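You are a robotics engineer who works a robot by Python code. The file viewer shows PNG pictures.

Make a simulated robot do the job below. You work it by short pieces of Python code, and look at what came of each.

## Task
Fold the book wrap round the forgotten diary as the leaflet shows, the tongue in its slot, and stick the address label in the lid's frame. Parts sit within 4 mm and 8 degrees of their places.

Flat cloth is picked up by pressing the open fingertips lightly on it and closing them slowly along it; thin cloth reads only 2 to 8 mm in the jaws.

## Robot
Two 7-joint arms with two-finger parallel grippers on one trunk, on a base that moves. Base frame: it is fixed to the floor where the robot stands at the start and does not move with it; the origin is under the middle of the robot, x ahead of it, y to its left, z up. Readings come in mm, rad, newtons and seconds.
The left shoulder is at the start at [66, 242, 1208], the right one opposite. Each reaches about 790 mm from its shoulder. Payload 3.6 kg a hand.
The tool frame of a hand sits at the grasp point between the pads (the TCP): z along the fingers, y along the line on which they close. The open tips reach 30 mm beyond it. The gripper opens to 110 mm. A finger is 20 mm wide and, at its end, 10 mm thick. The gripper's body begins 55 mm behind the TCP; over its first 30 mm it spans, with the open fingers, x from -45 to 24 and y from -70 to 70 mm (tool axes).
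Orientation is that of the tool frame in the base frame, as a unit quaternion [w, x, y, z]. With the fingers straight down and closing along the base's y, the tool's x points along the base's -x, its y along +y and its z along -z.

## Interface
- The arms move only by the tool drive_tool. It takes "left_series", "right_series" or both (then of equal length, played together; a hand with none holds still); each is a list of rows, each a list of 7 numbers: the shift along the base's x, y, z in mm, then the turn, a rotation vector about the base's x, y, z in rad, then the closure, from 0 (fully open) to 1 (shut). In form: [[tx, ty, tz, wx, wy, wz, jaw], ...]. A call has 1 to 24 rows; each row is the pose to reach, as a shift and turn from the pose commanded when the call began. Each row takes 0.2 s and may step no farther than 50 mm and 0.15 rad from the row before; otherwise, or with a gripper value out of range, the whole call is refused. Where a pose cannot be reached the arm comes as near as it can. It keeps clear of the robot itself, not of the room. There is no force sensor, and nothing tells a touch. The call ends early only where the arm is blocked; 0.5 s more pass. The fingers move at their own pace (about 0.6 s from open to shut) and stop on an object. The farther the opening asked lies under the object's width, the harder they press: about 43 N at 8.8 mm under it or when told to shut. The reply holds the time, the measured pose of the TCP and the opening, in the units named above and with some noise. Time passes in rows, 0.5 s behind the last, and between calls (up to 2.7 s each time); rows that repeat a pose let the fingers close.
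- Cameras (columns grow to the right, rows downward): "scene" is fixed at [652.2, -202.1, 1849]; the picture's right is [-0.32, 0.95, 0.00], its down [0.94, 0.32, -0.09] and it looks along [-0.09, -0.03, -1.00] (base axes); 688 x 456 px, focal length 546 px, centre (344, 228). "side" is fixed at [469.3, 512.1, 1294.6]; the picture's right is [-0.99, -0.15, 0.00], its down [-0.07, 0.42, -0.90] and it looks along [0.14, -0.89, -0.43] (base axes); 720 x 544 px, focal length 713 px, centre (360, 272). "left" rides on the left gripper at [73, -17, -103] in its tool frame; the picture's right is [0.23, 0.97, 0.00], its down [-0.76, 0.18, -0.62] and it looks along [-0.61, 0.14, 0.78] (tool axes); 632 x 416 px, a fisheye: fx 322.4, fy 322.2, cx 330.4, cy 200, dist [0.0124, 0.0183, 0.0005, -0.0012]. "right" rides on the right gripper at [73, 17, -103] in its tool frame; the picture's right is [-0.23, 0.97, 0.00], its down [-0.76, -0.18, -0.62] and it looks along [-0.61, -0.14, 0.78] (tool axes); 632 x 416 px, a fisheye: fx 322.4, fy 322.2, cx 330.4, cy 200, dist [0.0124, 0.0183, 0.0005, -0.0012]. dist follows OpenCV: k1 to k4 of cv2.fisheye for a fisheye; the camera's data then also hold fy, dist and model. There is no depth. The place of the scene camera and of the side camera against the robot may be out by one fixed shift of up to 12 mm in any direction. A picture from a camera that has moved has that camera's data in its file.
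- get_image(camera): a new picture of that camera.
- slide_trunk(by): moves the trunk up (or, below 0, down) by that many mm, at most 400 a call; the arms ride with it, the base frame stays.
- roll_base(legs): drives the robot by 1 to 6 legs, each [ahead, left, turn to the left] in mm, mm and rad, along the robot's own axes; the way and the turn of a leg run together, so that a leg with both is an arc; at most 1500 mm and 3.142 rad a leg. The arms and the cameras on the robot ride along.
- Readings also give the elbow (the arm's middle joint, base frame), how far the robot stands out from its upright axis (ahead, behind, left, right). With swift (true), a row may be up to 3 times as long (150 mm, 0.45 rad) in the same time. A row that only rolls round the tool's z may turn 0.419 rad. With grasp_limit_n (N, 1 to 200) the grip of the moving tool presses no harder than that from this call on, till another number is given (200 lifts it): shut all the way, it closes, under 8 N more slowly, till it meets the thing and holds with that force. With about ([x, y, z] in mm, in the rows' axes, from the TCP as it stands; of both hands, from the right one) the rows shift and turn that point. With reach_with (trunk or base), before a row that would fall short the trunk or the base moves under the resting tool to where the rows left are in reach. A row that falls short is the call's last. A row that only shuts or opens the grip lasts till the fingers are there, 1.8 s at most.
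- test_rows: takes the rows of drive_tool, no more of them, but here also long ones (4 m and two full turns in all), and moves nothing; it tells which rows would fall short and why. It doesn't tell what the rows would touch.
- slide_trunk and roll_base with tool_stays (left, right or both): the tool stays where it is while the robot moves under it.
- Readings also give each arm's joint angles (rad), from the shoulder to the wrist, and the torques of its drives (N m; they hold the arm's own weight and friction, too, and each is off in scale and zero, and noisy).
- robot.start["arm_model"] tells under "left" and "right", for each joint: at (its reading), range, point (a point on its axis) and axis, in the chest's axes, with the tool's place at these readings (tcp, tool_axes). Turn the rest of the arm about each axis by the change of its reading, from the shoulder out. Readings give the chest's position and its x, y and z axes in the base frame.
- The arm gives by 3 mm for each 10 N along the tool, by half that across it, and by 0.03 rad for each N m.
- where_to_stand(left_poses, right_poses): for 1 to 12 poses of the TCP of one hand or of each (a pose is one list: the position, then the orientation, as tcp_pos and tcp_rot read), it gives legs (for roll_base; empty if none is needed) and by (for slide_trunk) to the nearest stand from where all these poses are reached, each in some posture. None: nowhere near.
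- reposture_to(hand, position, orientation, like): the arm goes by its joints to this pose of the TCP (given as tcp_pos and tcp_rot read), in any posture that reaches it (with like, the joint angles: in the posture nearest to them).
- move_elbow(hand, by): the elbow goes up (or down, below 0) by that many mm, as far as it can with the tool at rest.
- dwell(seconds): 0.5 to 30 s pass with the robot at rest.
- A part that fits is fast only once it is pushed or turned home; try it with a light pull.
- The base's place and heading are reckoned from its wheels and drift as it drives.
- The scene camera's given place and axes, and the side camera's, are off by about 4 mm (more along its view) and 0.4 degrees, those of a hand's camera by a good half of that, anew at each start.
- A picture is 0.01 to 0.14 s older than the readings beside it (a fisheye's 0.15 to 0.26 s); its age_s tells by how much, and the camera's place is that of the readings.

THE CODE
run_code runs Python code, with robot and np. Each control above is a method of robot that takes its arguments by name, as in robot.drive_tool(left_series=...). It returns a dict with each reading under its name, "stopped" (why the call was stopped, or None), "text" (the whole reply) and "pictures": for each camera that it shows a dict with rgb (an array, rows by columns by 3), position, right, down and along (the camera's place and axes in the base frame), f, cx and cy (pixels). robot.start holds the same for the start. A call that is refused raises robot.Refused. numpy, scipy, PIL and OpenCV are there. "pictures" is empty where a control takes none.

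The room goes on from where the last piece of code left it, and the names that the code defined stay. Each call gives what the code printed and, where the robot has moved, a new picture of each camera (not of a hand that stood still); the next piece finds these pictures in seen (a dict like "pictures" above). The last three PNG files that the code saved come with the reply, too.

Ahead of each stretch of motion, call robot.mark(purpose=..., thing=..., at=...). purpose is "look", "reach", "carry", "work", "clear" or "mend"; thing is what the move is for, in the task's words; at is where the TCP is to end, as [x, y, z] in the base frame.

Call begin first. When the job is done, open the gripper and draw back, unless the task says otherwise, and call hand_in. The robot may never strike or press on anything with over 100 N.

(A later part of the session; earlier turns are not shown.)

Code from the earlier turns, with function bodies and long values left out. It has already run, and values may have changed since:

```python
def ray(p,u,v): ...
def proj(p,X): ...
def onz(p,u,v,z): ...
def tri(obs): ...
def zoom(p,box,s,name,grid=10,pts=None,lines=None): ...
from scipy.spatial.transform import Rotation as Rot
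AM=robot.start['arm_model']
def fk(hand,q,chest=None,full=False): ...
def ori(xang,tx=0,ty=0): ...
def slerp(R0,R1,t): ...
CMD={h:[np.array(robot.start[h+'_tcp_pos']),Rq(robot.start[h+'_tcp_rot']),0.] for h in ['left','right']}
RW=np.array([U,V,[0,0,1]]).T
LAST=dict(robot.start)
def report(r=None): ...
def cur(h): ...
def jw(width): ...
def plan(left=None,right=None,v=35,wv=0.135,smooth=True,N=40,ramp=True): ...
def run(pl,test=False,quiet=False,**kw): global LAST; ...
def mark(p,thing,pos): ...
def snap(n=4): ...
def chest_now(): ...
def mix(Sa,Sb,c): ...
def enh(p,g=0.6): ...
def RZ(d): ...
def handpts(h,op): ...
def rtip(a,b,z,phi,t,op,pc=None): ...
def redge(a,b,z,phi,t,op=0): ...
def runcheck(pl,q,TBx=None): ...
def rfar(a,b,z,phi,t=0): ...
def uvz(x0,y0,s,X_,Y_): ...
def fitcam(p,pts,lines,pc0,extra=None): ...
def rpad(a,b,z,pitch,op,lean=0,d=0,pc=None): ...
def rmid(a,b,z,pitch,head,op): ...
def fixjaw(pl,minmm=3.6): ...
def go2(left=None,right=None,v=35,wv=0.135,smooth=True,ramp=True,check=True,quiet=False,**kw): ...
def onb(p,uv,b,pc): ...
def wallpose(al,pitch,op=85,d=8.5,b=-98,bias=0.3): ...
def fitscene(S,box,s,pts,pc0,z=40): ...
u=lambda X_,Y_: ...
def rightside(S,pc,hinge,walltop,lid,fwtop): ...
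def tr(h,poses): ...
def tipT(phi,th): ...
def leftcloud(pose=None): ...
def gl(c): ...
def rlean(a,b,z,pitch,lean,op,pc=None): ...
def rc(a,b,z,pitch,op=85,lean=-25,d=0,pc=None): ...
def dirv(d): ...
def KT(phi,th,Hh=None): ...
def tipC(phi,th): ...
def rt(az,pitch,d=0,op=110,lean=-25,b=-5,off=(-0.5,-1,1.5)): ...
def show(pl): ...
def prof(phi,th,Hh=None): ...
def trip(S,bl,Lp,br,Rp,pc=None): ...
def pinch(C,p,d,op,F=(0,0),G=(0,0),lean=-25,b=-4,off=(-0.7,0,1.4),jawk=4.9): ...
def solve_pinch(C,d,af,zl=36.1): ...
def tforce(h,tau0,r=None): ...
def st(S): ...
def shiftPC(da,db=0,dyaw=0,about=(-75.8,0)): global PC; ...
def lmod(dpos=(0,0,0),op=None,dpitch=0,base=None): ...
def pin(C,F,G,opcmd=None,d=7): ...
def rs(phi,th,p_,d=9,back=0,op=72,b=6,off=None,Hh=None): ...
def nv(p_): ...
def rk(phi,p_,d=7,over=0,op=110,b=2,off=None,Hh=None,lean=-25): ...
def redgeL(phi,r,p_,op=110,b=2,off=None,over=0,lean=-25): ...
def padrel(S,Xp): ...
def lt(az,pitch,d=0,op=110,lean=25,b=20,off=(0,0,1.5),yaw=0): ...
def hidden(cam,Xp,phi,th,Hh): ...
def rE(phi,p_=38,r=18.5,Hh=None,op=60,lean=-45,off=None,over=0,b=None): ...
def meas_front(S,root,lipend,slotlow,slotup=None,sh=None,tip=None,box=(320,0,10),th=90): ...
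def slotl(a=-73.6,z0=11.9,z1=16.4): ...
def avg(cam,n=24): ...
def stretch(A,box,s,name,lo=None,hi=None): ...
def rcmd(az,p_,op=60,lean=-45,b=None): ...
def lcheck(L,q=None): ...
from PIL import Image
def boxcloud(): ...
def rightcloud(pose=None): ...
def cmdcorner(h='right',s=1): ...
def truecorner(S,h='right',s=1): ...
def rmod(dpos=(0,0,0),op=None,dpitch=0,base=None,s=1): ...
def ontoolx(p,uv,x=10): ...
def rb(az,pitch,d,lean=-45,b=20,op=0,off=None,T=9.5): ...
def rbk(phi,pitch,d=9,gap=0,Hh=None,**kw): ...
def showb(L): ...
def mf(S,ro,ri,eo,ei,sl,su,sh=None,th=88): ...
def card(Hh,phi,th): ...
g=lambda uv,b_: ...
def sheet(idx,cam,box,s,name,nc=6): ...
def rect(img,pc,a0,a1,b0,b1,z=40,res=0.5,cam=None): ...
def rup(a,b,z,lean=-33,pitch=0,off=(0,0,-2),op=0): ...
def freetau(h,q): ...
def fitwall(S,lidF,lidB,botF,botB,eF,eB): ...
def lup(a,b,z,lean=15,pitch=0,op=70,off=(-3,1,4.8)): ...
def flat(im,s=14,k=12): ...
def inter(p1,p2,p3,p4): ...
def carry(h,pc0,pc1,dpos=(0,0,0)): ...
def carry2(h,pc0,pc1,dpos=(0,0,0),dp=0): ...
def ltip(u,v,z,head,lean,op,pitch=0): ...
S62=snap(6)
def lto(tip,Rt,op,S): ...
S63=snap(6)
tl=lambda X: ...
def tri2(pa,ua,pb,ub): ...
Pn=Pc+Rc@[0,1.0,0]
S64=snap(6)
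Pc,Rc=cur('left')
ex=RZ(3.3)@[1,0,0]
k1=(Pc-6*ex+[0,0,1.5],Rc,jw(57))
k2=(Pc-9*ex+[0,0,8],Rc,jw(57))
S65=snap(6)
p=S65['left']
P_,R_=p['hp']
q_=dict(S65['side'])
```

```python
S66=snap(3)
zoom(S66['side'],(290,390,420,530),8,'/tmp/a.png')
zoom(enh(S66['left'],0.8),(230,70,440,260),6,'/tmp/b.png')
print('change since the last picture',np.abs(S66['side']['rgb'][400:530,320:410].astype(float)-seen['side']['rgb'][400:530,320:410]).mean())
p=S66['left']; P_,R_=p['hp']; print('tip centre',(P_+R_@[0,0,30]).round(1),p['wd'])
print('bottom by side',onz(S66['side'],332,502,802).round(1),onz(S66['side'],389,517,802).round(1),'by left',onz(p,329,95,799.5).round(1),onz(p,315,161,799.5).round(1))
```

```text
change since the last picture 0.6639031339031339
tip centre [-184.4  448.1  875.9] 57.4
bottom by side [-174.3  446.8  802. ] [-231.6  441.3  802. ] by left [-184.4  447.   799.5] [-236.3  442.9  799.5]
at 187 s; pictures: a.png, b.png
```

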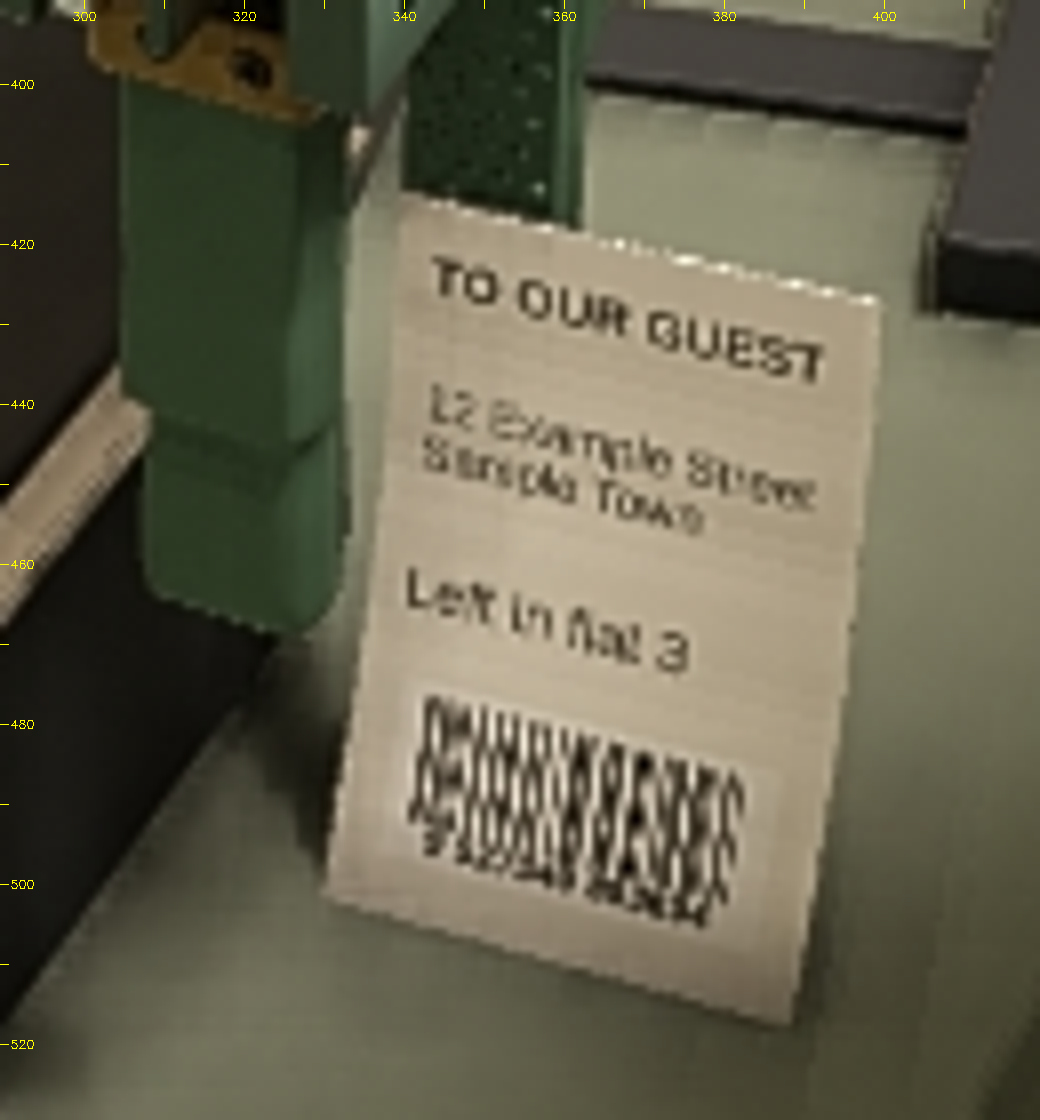

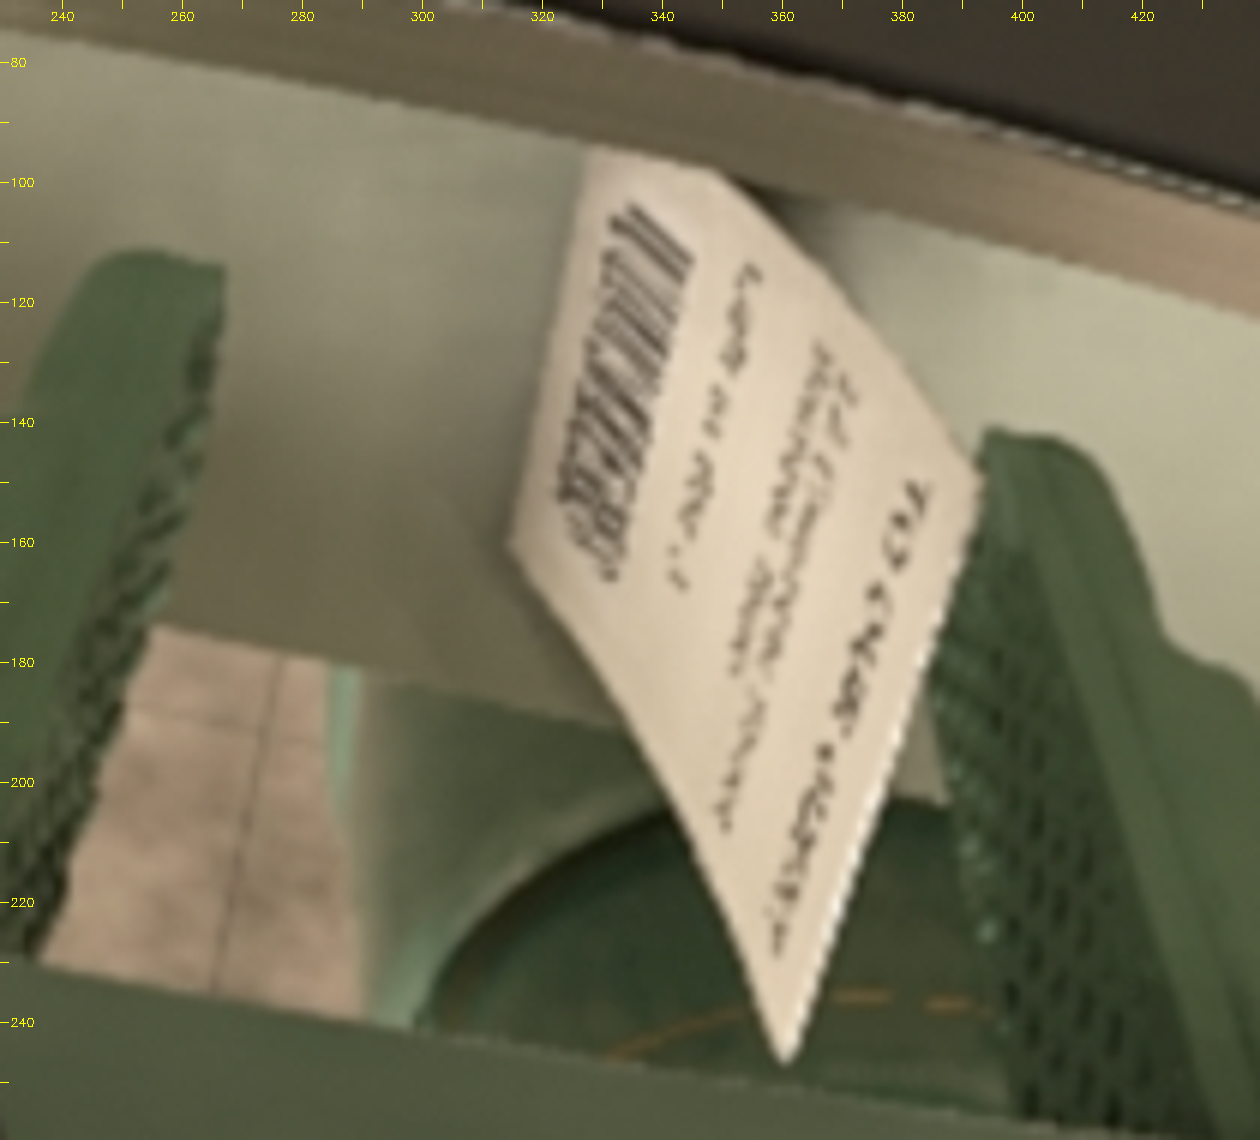

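```python
Pc,Rc=cur('left'); ex=RZ(3.8)@[1,0,0]; ey=RZ(3.8)@[0,1,0]
D=-22*ex-1.2*ey+np.array([0,0,-1.0]); R2=RZ(0.8)@Rc
rows=[(Pc+D*f,slerp(Rc,R2,f),jw(op)) for f,op in [(0.15,57),(0.45,53),(0.8,48),(1,40),(1,31),(1,22),(1,14),(1,7),(1,0)]]
print(tr('left',rows[3:4]))
mark('mend','address label',rows[-1][0])
run(dict(left=rows))
S67=snap(4); p=S67['left']; P_,R_=p['hp']; print('tip centre',(P_+R_@[0,0,30]).round(1),p['wd'])
zoom(S67['side'],(290,370,430,530),7,'/tmp/a.png')
zoom(enh(S67['left'],0.8),(230,20,440,260),5,'/tmp/b.png')
```

```text
left hand would fall short: row 1 (row 1: joint 4 at its end (1 is at the shoulder); short by 5.0 mm and 0.0 rad; the last pose is in reach with the trunk moved by 50.0 mm; with reach_with the robot looks for a place from which the rows are in reach)
NOTE ['left hand out of reach, approached as far as the arm can: row 4 (row 4: joint 4 at its end (1 is at the shoulder); short by 5.0 mm and 0.0 rad)', "left joints allow a turn about the tool's z of: [4.014, -1.92]"]
t 187.6 stopped None base [139.0, -77.9, -0.65] chest [176.5, -104.1, 1209.6] out [665.0, 305.0, 610.0, 388.0]
left tcp [-202.74  446.    905.3 ] meas-cmd [3.34 2.64 5.99] rot(mrad) [ 22.98   5.36 -13.84] w 40.2 elbow [-260.  723. 1165.]
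    q [0.983, 1.421, -1.354, 2.51, -2.567, 1.637, 1.073] tau [5.26, 5.22, 5.59, 2.61, 0.01, -0.07, -0.04]
right tcp [ -57.2  -101.11  854.3 ] meas-cmd [-1.04  1.94 -0.64] rot(mrad) [ 0.65  2.74 -3.28] w 0.1 elbow [-348. -167. 1129.]
    q [1.45, 0.34, -1.696, 0.965, 1.923, -1.351, -0.846] tau [24.63, -0.67, 8.15, 0.73, 0.49, 0.38, 0.04]
tip centre [-201.5  446.1  874.5] 40.2
at 188 s; pictures: scene, left, side, a.png, b.png
```

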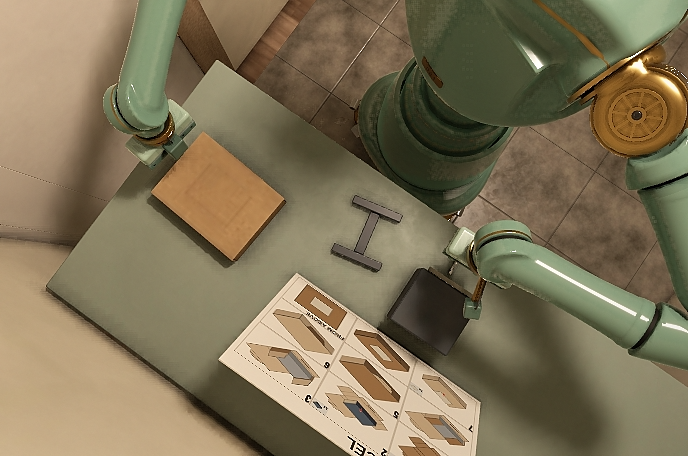

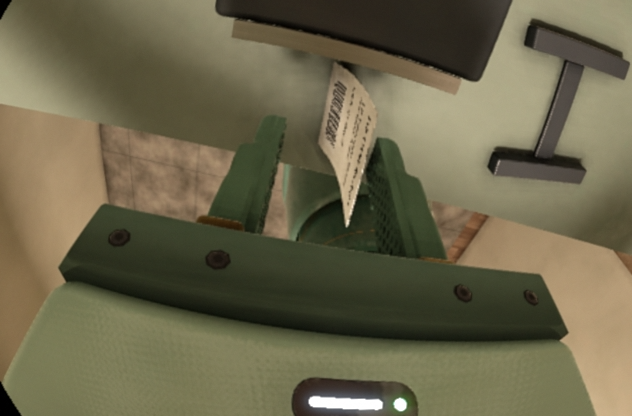

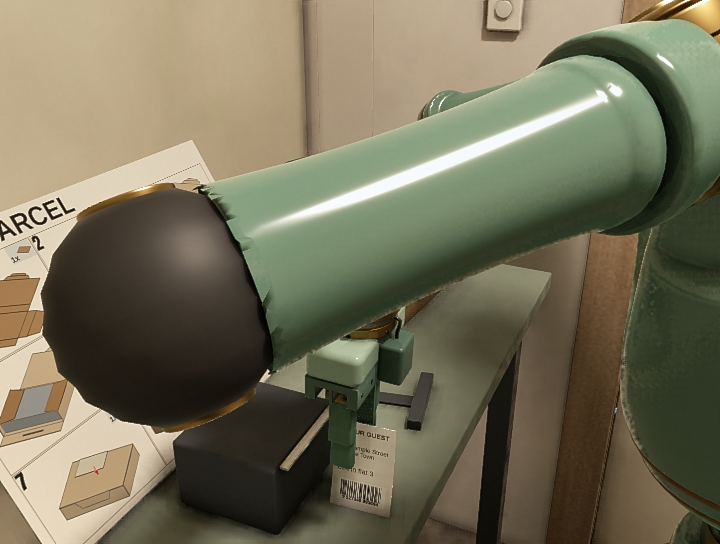

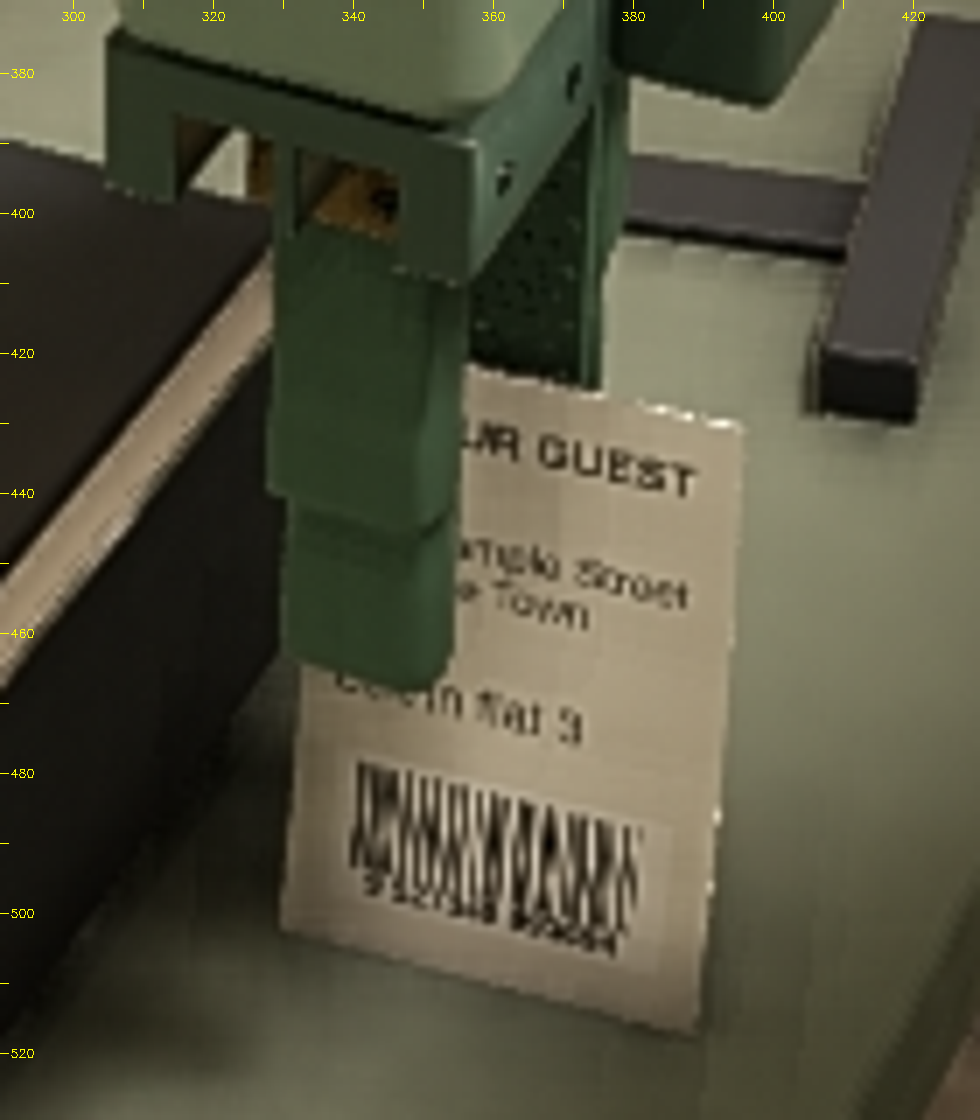

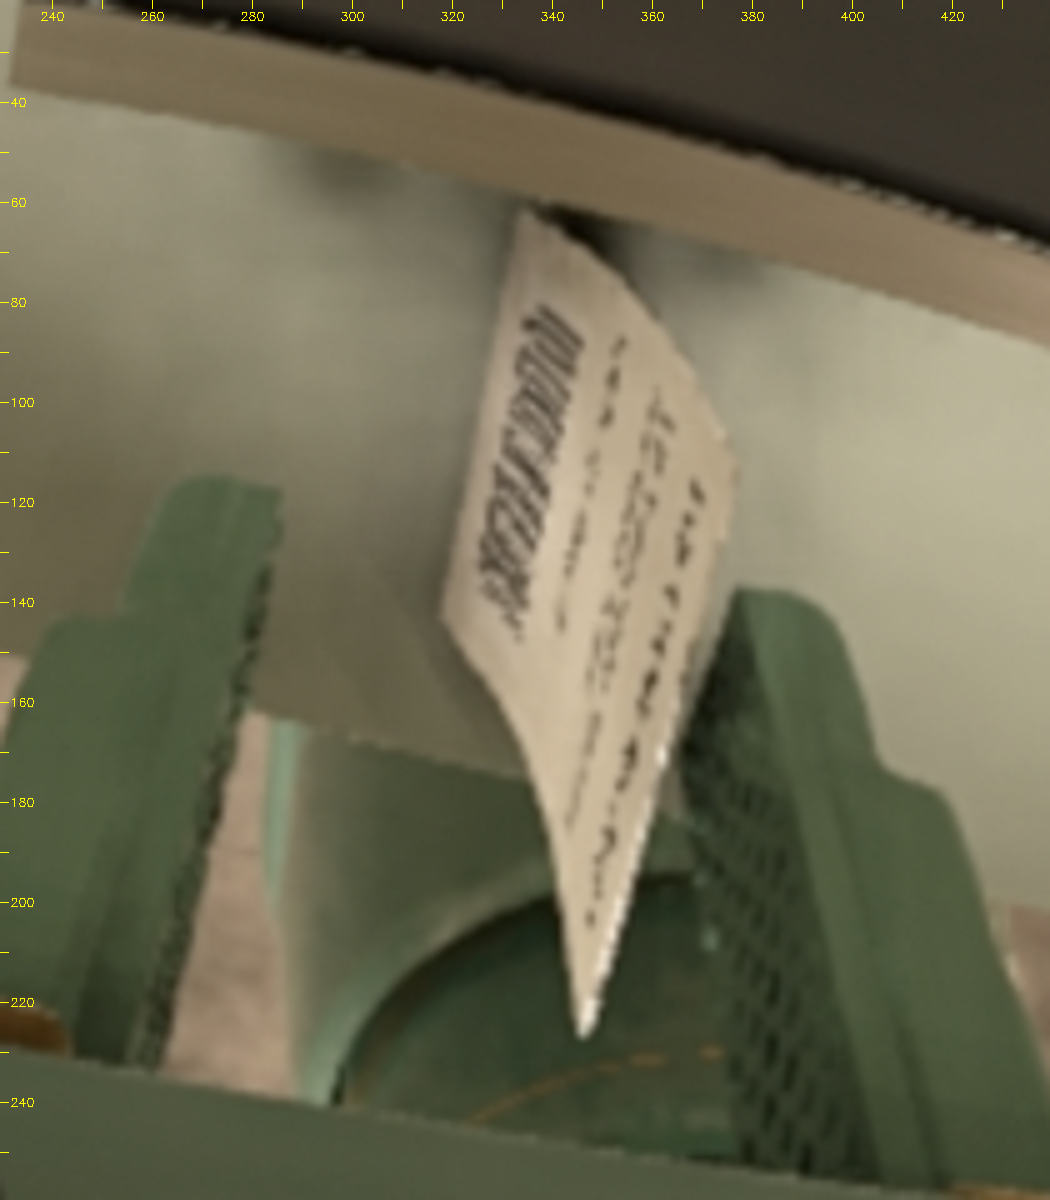

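```python
p=S67['left']; P_,R_=p['hp']
def ontool(p,uv,ax,val):
    P_,R_=p['hp']; d=R_.T@ray(p,*uv); o=R_.T@(p['position']-P_); return (o+d*(val-o[ax])/d[ax]).round(1)
for uv in [(377.5,112),(346,227)]: print('top',ontool(p,uv,1,19.5),ontool(p,uv,2,19),ontool(p,uv,2,22))
print('bottom',[((onz(p,*uv,799.5)-P_)@R_).round(1) for uv in [(334,61),(317.5,143)]],[onz(p,*uv,799.5).round(1) for uv in [(334,61),(317.5,143)]])
ps=S67['side']; d=ray(ps,395.8,430.5); o=ps['position']; X=o+d*(-231.8-o[0])/d[0]; print('top near corner by side',X.round(1))
print('near edge',[ontool(p,uv,0,-35).tolist() for uv in [(317.5,143),(329,158),(335,173),(340,190),(346,227)]])
print(R_.round(3))
```

```text
top [18.1 19.5 38.5] [25.4 14.7 19. ] [24.3 15.4 22. ]
top [-41.9  19.5  23.5] [-37.8  18.3  19. ] [-40.5  19.1  22. ]
bottom [array([ 20.6,  -1.2, 105.9]), array([-39.6,   0.9, 103.3])] [array([-177.8,  448.9,  799.5]), array([-237.7,  442.6,  799.5])]
top near corner by side [-231.8  430.2  894.4]
near edge [[-35.0, 0.3, 94.8], [-35.0, 8.4, 78.0], [-35.0, 12.3, 61.9], [-35.0, 15.0, 45.7], [-35.0, 17.4, 15.9]]
[[ 1.    0.07  0.04]
 [ 0.07 -1.    0.  ]
 [ 0.04  0.   -1.  ]]
at 188 s; pictures: none, as the robot has not moved
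```

```python
CMD['left'][0]=CMD['left'][0]+RW@np.array([4.9,0.3,0]); CMD['left'][2]=jw(40)
Pc,Rc=cur('left'); ex=RZ(4.1)@[1,0,0]; ey=RZ(4.1)@[0,1,0]
R2=Rot.from_rotvec(np.radians(2.3)*ey).as_matrix()@Rc; print((R2@[0,0,1]).round(3),(Rc@[0,0,1]).round(3))
tipc=Pc+Rc@[0,0,30]
def rowat(f,dv,op):
    Rr=slerp(Rc,R2,f); return (tipc-4.5*f*ex-dv*ey+[0,0,-1.0*f]-Rr@[0,0,30],Rr,jw(op))
rows=[rowat(0.6,1,29),rowat(1,3,16),rowat(1,5,0),rowat(1,5,0)]
t_=tr('left',rows); print(t_)
if 'every row' in t_:
    run(dict(left=rows))
    S68=snap(4); p=S68['left']; P_,R_=p['hp']; print('tip centre',(P_+R_@[0,0,30]).round(1),p['wd'])
    zoom(S68['side'],(290,370,430,530),7,'/tmp/a.png')
    zoom(enh(S68['left'],0.8),(230,20,440,260),5,'/tmp/b.png')
```

```text
[ 0.01 -0.02 -1.  ] [ 0.05 -0.02 -1.  ]
every row is in reach
NOTE ["left joints allow a turn about the tool's z of: [4.189, -1.92]"]
t 188.5 stopped None base [139.0, -77.9, -0.65] chest [176.6, -104.1, 1209.6] out [665.0, 305.0, 608.0, 388.0]
left tcp [-206.38  440.33  902.8 ] meas-cmd [-2.27  1.89  4.46] rot(mrad) [ 23.67   7.65 -16.8 ] w 0.2 elbow [-253.  718. 1159.]
    q [0.988, 1.393, -1.349, 2.492, -2.531, 1.66, 1.058] tau [6.14, 5.24, 5.36, 2.86, 0.0, -0.01, -0.05]
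right tcp [ -57.11 -101.08  854.2 ] meas-cmd [-0.95  1.97 -0.74] rot(mrad) [ 0.65  2.74 -3.28] w 0.1 elbow [-348. -167. 1129.]
    q [1.45, 0.34, -1.696, 0.965, 1.923, -1.351, -0.846] tau [24.55, -0.93, 8.21, 0.68, 0.5, 0.36, 0.03]
tip centre [-205.6  440.3  872.5] 0.2
at 189 s; pictures: scene, left, side, a.png, b.png
```

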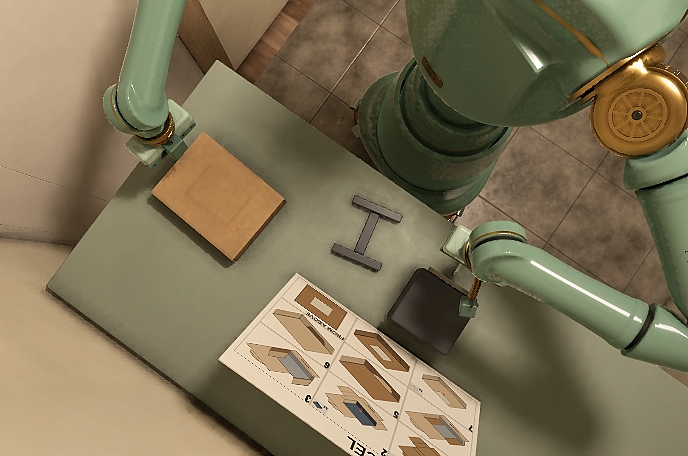

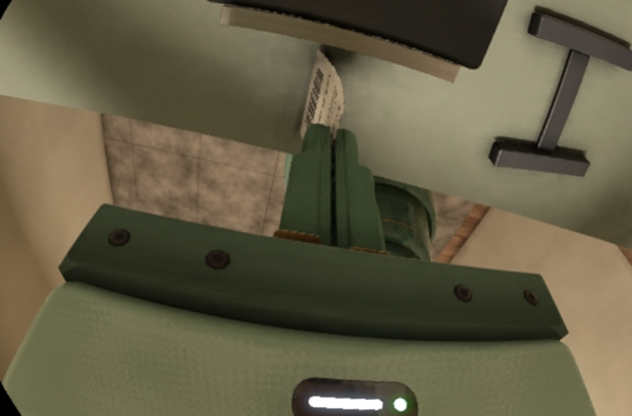

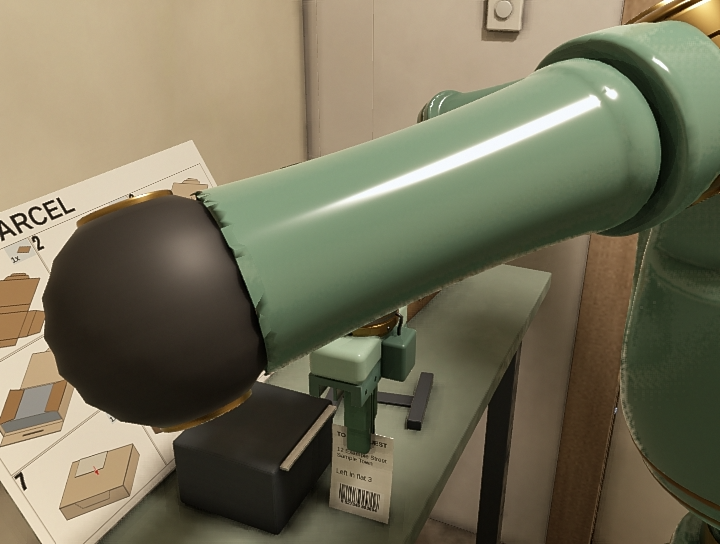

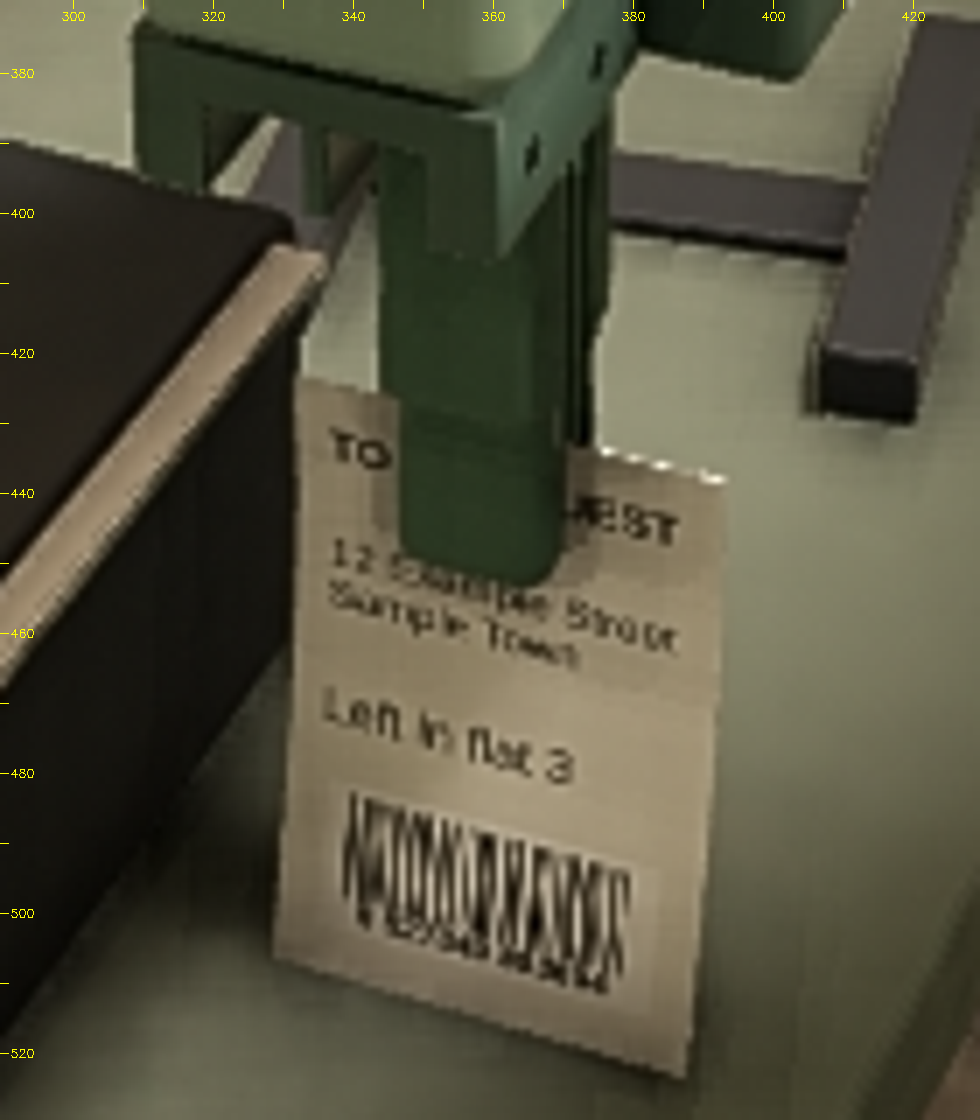

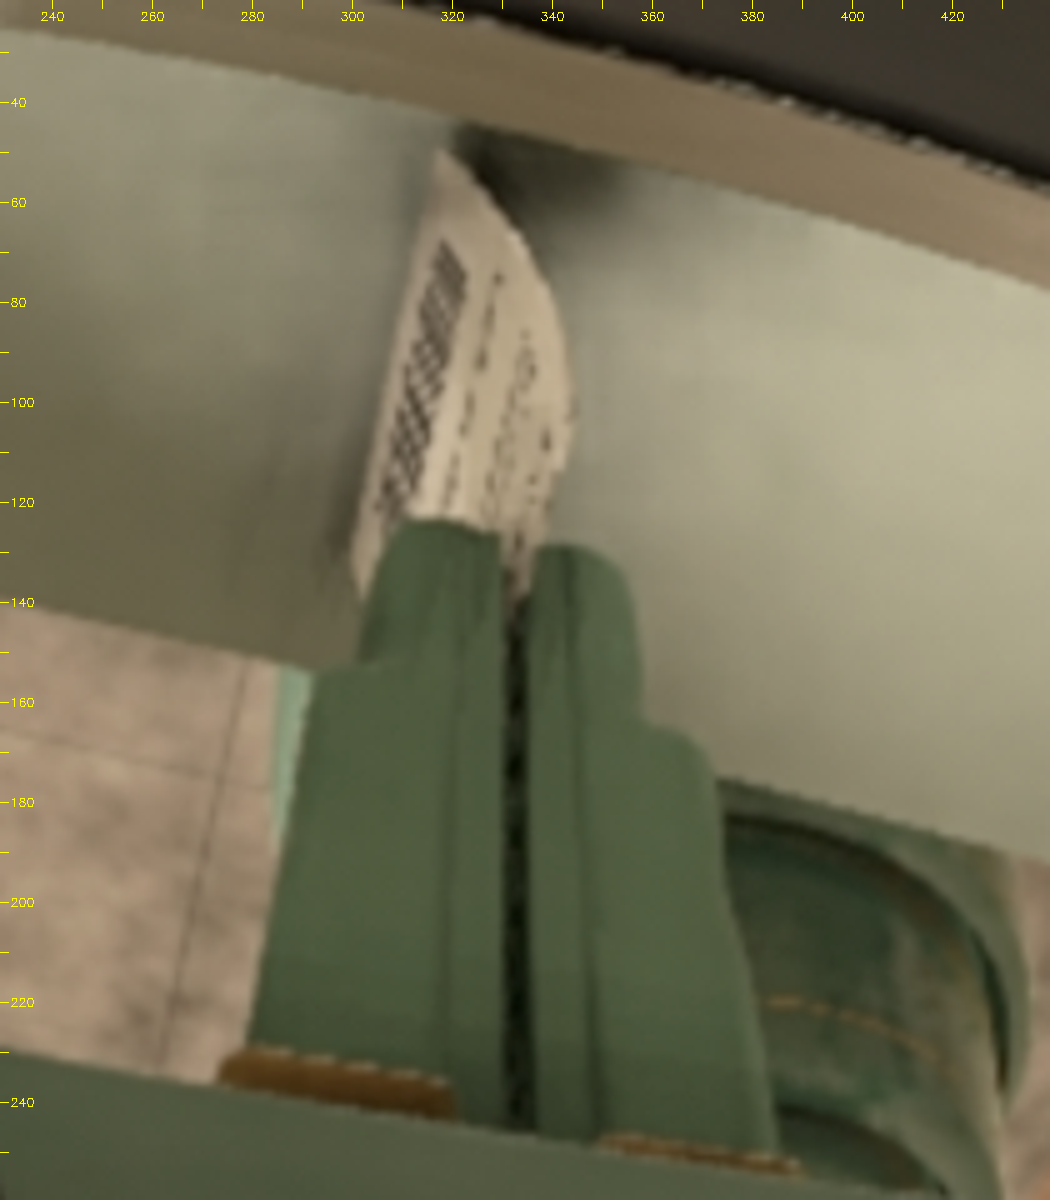

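```python
report()
S69=snap(4)
Image.fromarray(S69['scene']['rgb']).resize((1376,912),Image.BICUBIC).save('a.png')
Image.fromarray(S69['side']['rgb']).resize((1440,1088),Image.BICUBIC).save('b.png')
Image.fromarray(S69['left']['rgb']).resize((1264,832),Image.BICUBIC).save('c.png')
```

```text
t 188.5 stopped None base [139.0, -77.9, -0.65] chest [176.6, -104.1, 1209.6] out [665.0, 305.0, 608.0, 388.0]
left tcp [-206.38  440.33  902.8 ] meas-cmd [-2.27  1.89  4.46] rot(mrad) [ 23.67   7.65 -16.8 ] w 0.2 elbow [-253.  718. 1159.]
    q [0.988, 1.393, -1.349, 2.492, -2.531, 1.66, 1.058] tau [6.14, 5.24, 5.36, 2.86, 0.0, -0.01, -0.05]
right tcp [ -57.11 -101.08  854.2 ] meas-cmd [-0.95  1.97 -0.74] rot(mrad) [ 0.65  2.74 -3.28] w 0.1 elbow [-348. -167. 1129.]
    q [1.45, 0.34, -1.696, 0.965, 1.923, -1.351, -0.846] tau [24.55, -0.93, 8.21, 0.68, 0.5, 0.36, 0.03]
at 189 s; pictures: a.png, b.png, c.png
```

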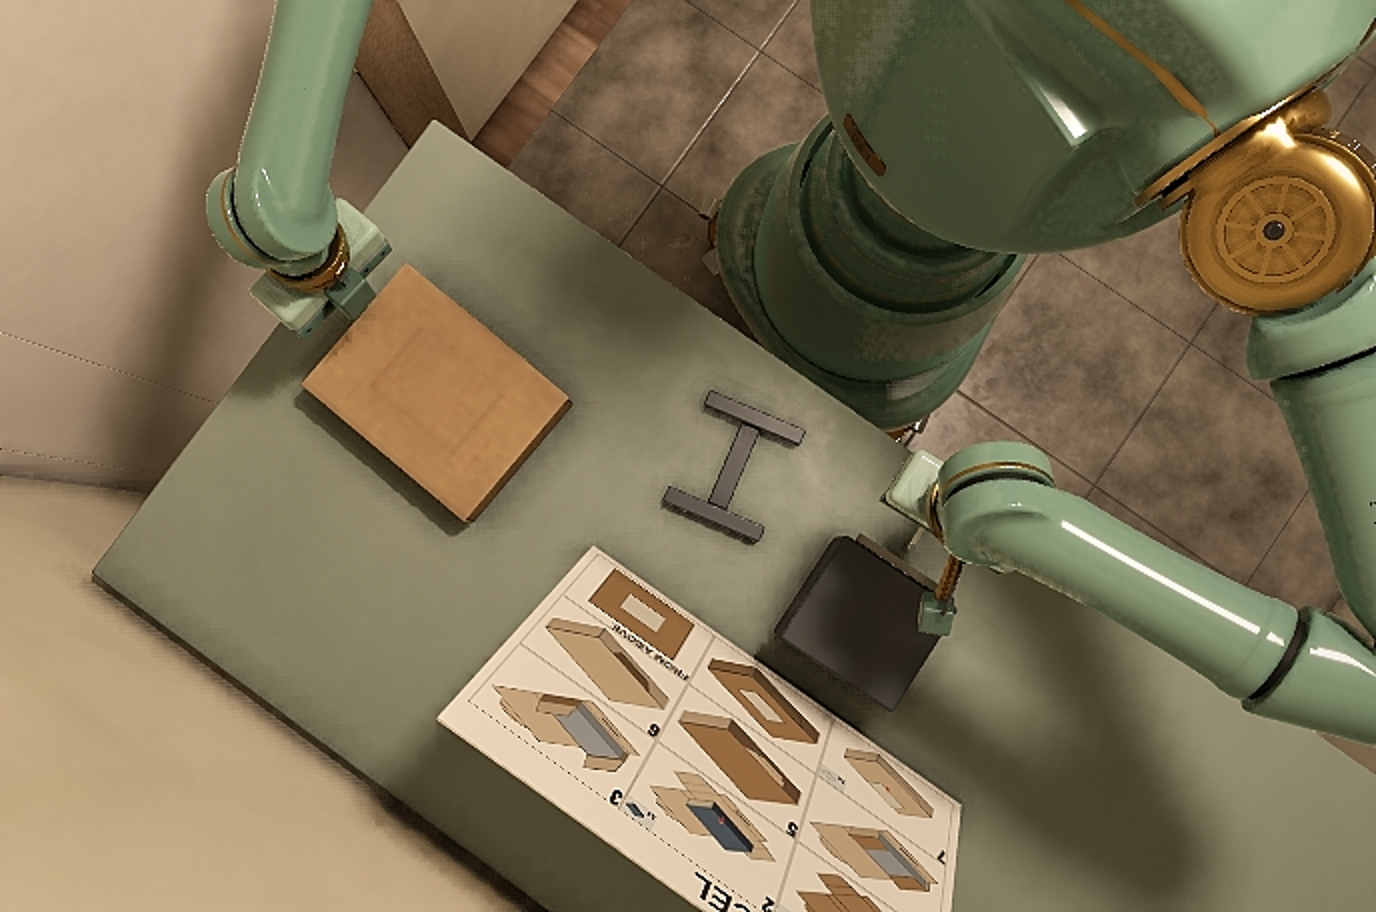

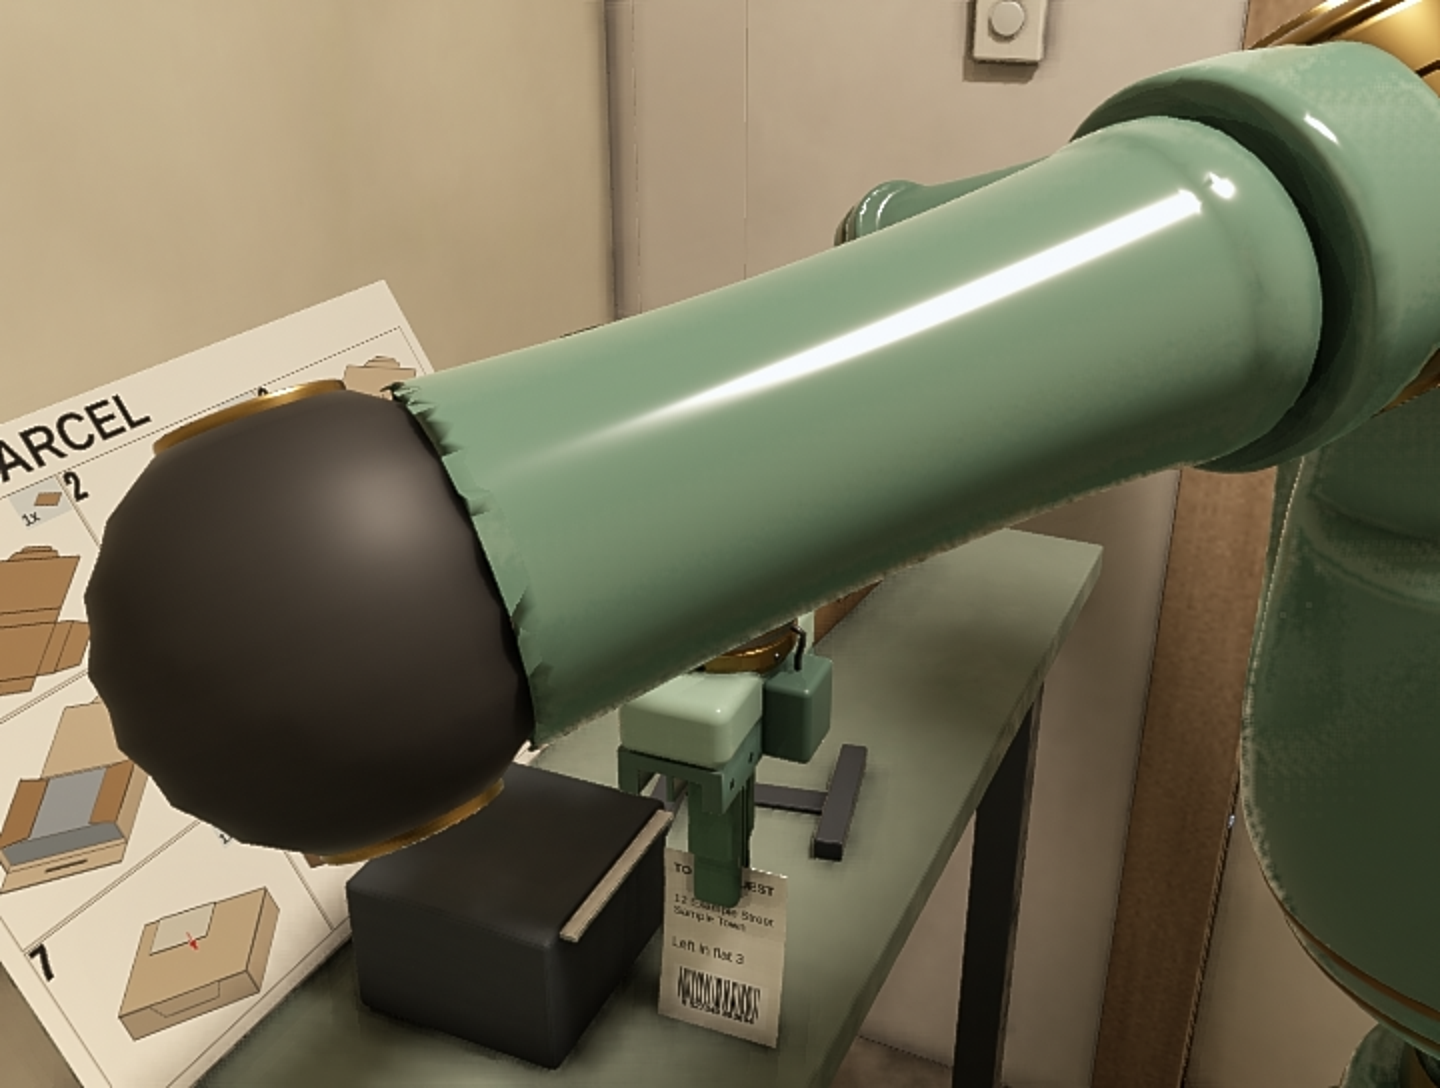

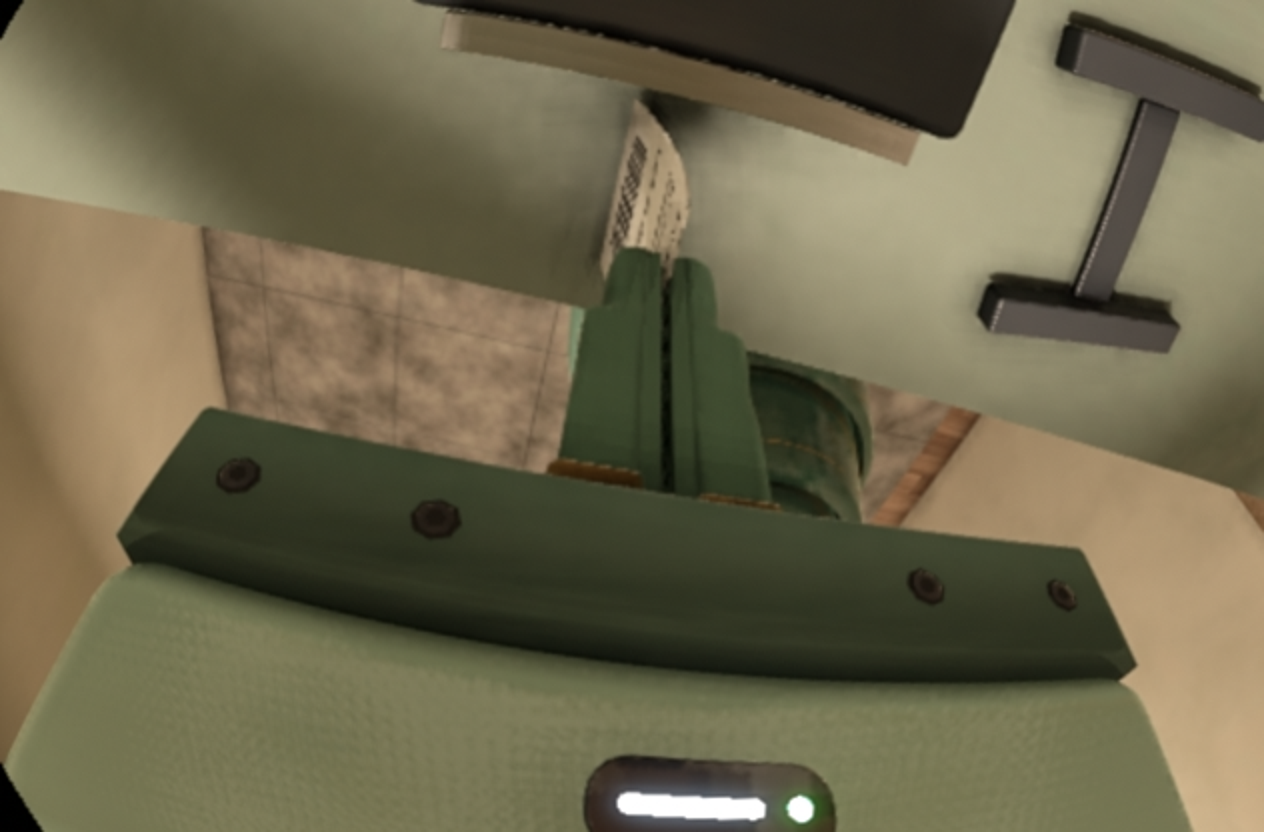

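```python
ch=chest_now(); TR=rightcloud()
def lR(head,lean):  # lean: wrist toward the tool's +y (that finger comes underneath)
    return ori(head,0,-lean)
print(lR(176,45).round(2))
W1=lto((-204.5,436,890),lR(364,0),0,S69)
W2=lto((-199,412,918),lR(358,0),0,S69)
pl=plan(left=[W1,W2],v=14)
print(len(pl['left'])); run(pl,test=True)
lcheck(pl['left'])
print(AM['left']['range'])
```

```text
[[-1.    0.05 -0.05]
 [ 0.07  0.71 -0.71]
 [ 0.   -0.71 -0.71]]
5
test 5 rows: left hand would fall short: row 3 (row 3: joint 4 at its end (1 is at the shoulder); short by 8.0 mm and 0.017 rad; the last pose is in reach with the trunk moved by 50.0 mm; with reach_with the robot looks for a place from which the rows are in reach)
op 0 [-198.  416.   72.] f-box 35.9 b-box 87 tab 73 156 R 434 leaf 190 264 0.6 [ 0.98  1.4  -1.33  2.49 -2.51  1.63  1.08] [-255.  720. 1159.]
op 0 [-197.  412.   85.] f-box 37.2 b-box 100 tab 86 169 R 430 leaf 196 265 3.8 [ 0.98  1.39 -1.27  2.49 -2.47  1.69  1.04] [-252.  717. 1158.]
op 0 [-194.  403.   96.] f-box 40.8 b-box 109 tab 97 180 R 422 leaf 199 267 4.9 [ 1.    1.35 -1.23  2.49 -2.46  1.76  0.98] [-245.  712. 1154.]
op 0 [-191.  394.  106.] f-box 45.5 b-box 118 tab 107 190 R 413 leaf 202 271 4.9 [ 1.03  1.31 -1.2   2.49 -2.46  1.82  0.94] [-236.  704. 1150.]
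op 0 [-190.  389.  111.] f-box 48.3 b-box 122 tab 112 195 R 409 leaf 203 272 4.6 [ 1.04  1.29 -1.19  2.49 -2.46  1.85  0.93] [-232.  700. 1148.]
[[-1.15192, 2.96706], [-0.40143, 2.56563], [-2.56563, 2.56563], [0.03491, 2.51327], [-2.86234, 2.86234], [-2.86234, 2.86234], [-3.00197, 3.00197]]
at 189 s; pictures: scene, side
```

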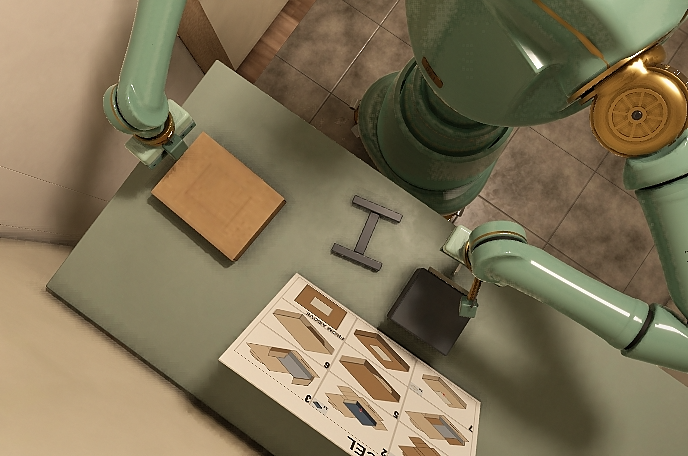

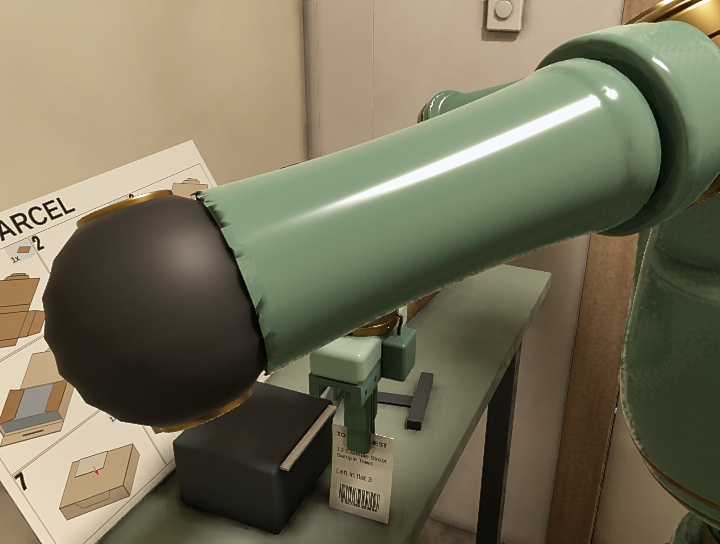

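```python
q=np.array(LAST['left_joint angles']); A=fk('left',q,ch,True)[2]; print(np.round(A))
for lean,tx in [(10,0),(15,0),(10,-5),(0,-8),(15,-5)]:
    W1=lto((-204.5,433,890),ori(363,tx*.45,-lean*.45),0,S69)
    W2=lto((-199,400,918),ori(356,tx,-lean),0,S69)
    pl=plan(left=[W1,W2],v=14)
    print(lean,tx,len(pl['left'])); lcheck(pl['left'])
```

```text
[[-448.  396. 1207.]
 [-424.  460. 1207.]
 [-380.  542. 1197.]
 [-254.  719. 1158.]
 [-221.  633. 1128.]
 [-206.  441. 1092.]
 [-206.  441. 1037.]]
10 0 6
op 0 [-198.  416.   72.] f-box 36.0 b-box 85 tab 72 157 R 431 leaf 190 264 0.0 [ 1.    1.37 -1.35  2.49 -2.54  1.7   1.07] [-249.  715. 1154.]
op 0 [-197.  410.   83.] f-box 36.4 b-box 94 tab 83 165 R 422 leaf 194 267 0.5 [ 1.06  1.31 -1.34  2.49 -2.56  1.83  1.04] [-236.  703. 1148.]
op 0 [-195.  402.   92.] f-box 38.7 b-box 102 tab 92 171 R 410 leaf 197 271 0.2 [ 1.12  1.25 -1.36  2.49 -2.59  1.94  0.99] [-221.  690. 1144.]
op 0 [-193.  392.  100.] f-box 41.8 b-box 110 tab 100 177 R 398 leaf 200 274 0.0 [ 1.17  1.19 -1.38  2.49 -2.61  2.03  0.96] [-207.  676. 1140.]
op 0 [-190.  382.  107.] f-box 45.6 b-box 118 tab 107 182 R 386 leaf 203 277 0.0 [ 1.22  1.13 -1.4   2.47 -2.62  2.11  0.93] [-194.  661. 1139.]
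op 0 [-189.  377.  111.] f-box 47.8 b-box 122 tab 110 185 R 380 leaf 204 272 0.0 [ 1.25  1.1  -1.41  2.47 -2.62  2.14  0.92] [-188.  654. 1139.]
15 0 6
op 0 [-198.  416.   72.] f-box 36.0 b-box 84 tab 72 156 R 430 leaf 189 263 0.0 [ 1.01  1.35 -1.35  2.49 -2.56  1.73  1.07] [-246.  712. 1152.]
op 0 [-197.  410.   82.] f-box 36.3 b-box 92 tab 83 162 R 418 leaf 193 267 0.0 [ 1.08  1.28 -1.37  2.49 -2.59  1.9   1.03] [-228.  697. 1144.]
op 0 [-195.  402.   92.] f-box 38.4 b-box 100 tab 91 166 R 405 leaf 197 271 0.0 [ 1.16  1.2  -1.41  2.48 -2.63  2.04  0.98] [-210.  679. 1140.]
op 0 [-193.  392.  100.] f-box 41.3 b-box 108 tab 99 171 R 391 leaf 200 274 0.0 [ 1.23  1.13 -1.44  2.47 -2.66  2.14  0.95] [-194.  661. 1138.]
op 0 [-190.  382.  107.] f-box 45.0 b-box 117 tab 106 175 R 377 leaf 202 264 0.0 [ 1.29  1.06 -1.48  2.45 -2.67  2.22  0.92] [-179.  643. 1139.]
op 0 [-189.  377.  111.] f-box 47.2 b-box 121 tab 110 178 R 371 leaf 204 258 0.0 [ 1.31  1.03 -1.49  2.44 -2.67  2.26  0.91] [-172.  634. 1140.]
10 -5 6
op 0 [-198.  416.   72.] f-box 36.2 b-box 85 tab 72 157 R 431 leaf 187 261 0.0 [ 1.    1.37 -1.34  2.48 -2.52  1.7   1.06] [-249.  714. 1154.]
op 0 [-197.  410.   83.] f-box 36.3 b-box 93 tab 83 164 R 421 leaf 188 260 0.0 [ 1.06  1.31 -1.34  2.47 -2.51  1.82  1.02] [-235.  703. 1149.]
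op 0 [-195.  402.   92.] f-box 38.5 b-box 100 tab 92 170 R 409 leaf 189 261 0.0 [ 1.13  1.25 -1.36  2.45 -2.51  1.94  0.95] [-220.  689. 1145.]
op 0 [-193.  392.  100.] f-box 41.5 b-box 108 tab 99 175 R 397 leaf 190 261 0.0 [ 1.18  1.19 -1.37  2.44 -2.52  2.02  0.91] [-206.  675. 1142.]
op 0 [-190.  382.  107.] f-box 45.1 b-box 115 tab 106 181 R 384 leaf 191 262 0.0 [ 1.23  1.13 -1.39  2.42 -2.52  2.09  0.88] [-193.  661. 1140.]
op 0 [-189.  377.  111.] f-box 47.3 b-box 119 tab 110 183 R 378 leaf 191 262 0.0 [ 1.26  1.1  -1.4   2.4  -2.52  2.12  0.87] [-187.  653. 1140.]
0 -8 6
op 0 [-198.  415.   71.] f-box 36.2 b-box 86 tab 72 155 R 433 leaf 186 259 0.0 [ 0.99  1.4  -1.33  2.48 -2.47  1.63  1.06] [-254.  719. 1159.]
op 0 [-197.  410.   83.] f-box 36.4 b-box 94 tab 83 165 R 428 leaf 185 257 0.0 [ 1.03  1.38 -1.31  2.46 -2.41  1.68  1.01] [-249.  715. 1159.]
op 0 [-195.  402.   92.] f-box 38.9 b-box 101 tab 92 174 R 419 leaf 184 254 0.0 [ 1.07  1.34 -1.3   2.44 -2.36  1.73  0.94] [-240.  709. 1156.]
op 0 [-193.  392.  100.] f-box 41.6 b-box 108 tab 100 181 R 409 leaf 183 253 0.0 [ 1.1   1.3  -1.29  2.43 -2.34  1.79  0.9 ] [-231.  700. 1152.]
op 0 [-190.  382.  107.] f-box 45.1 b-box 114 tab 107 188 R 399 leaf 181 251 0.0 [ 1.14  1.26 -1.28  2.41 -2.32  1.84  0.87] [-221.  691. 1149.]
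op 0 [-189.  377.  111.] f-box 47.1 b-box 117 tab 110 191 R 394 leaf 181 251 0.0 [ 1.16  1.24 -1.28  2.4  -2.31  1.86  0.85] [-216.  686. 1148.]
15 -5 6
op 0 [-198.  416.   72.] f-box 36.1 b-box 84 tab 72 156 R 429 leaf 187 260 0.0 [ 1.01  1.35 -1.35  2.48 -2.53  1.73  1.05] [-246.  712. 1152.]
op 0 [-197.  410.   82.] f-box 36.2 b-box 91 tab 82 161 R 418 leaf 187 259 0.0 [ 1.09  1.28 -1.36  2.46 -2.54  1.89  1.01] [-228.  696. 1145.]
op 0 [-195.  402.   92.] f-box 38.2 b-box 98 tab 91 165 R 404 leaf 188 260 0.0 [ 1.17  1.2  -1.4   2.44 -2.56  2.03  0.94] [-209.  678. 1141.]
op 0 [-193.  392.  100.] f-box 41.1 b-box 106 tab 98 170 R 390 leaf 189 260 0.0 [ 1.23  1.13 -1.43  2.42 -2.57  2.12  0.9 ] [-193.  661. 1139.]
op 0 [-190.  382.  107.] f-box 44.6 b-box 114 tab 105 174 R 376 leaf 190 261 0.0 [ 1.29  1.06 -1.46  2.39 -2.57  2.2   0.87] [-179.  643. 1139.]
op 0 [-189.  377.  111.] f-box 46.7 b-box 118 tab 109 176 R 369 leaf 191 259 0.0 [ 1.31  1.03 -1.47  2.38 -2.57  2.24  0.85] [-172.  634. 1140.]
at 189 s; pictures: none, as the robot has not moved
```

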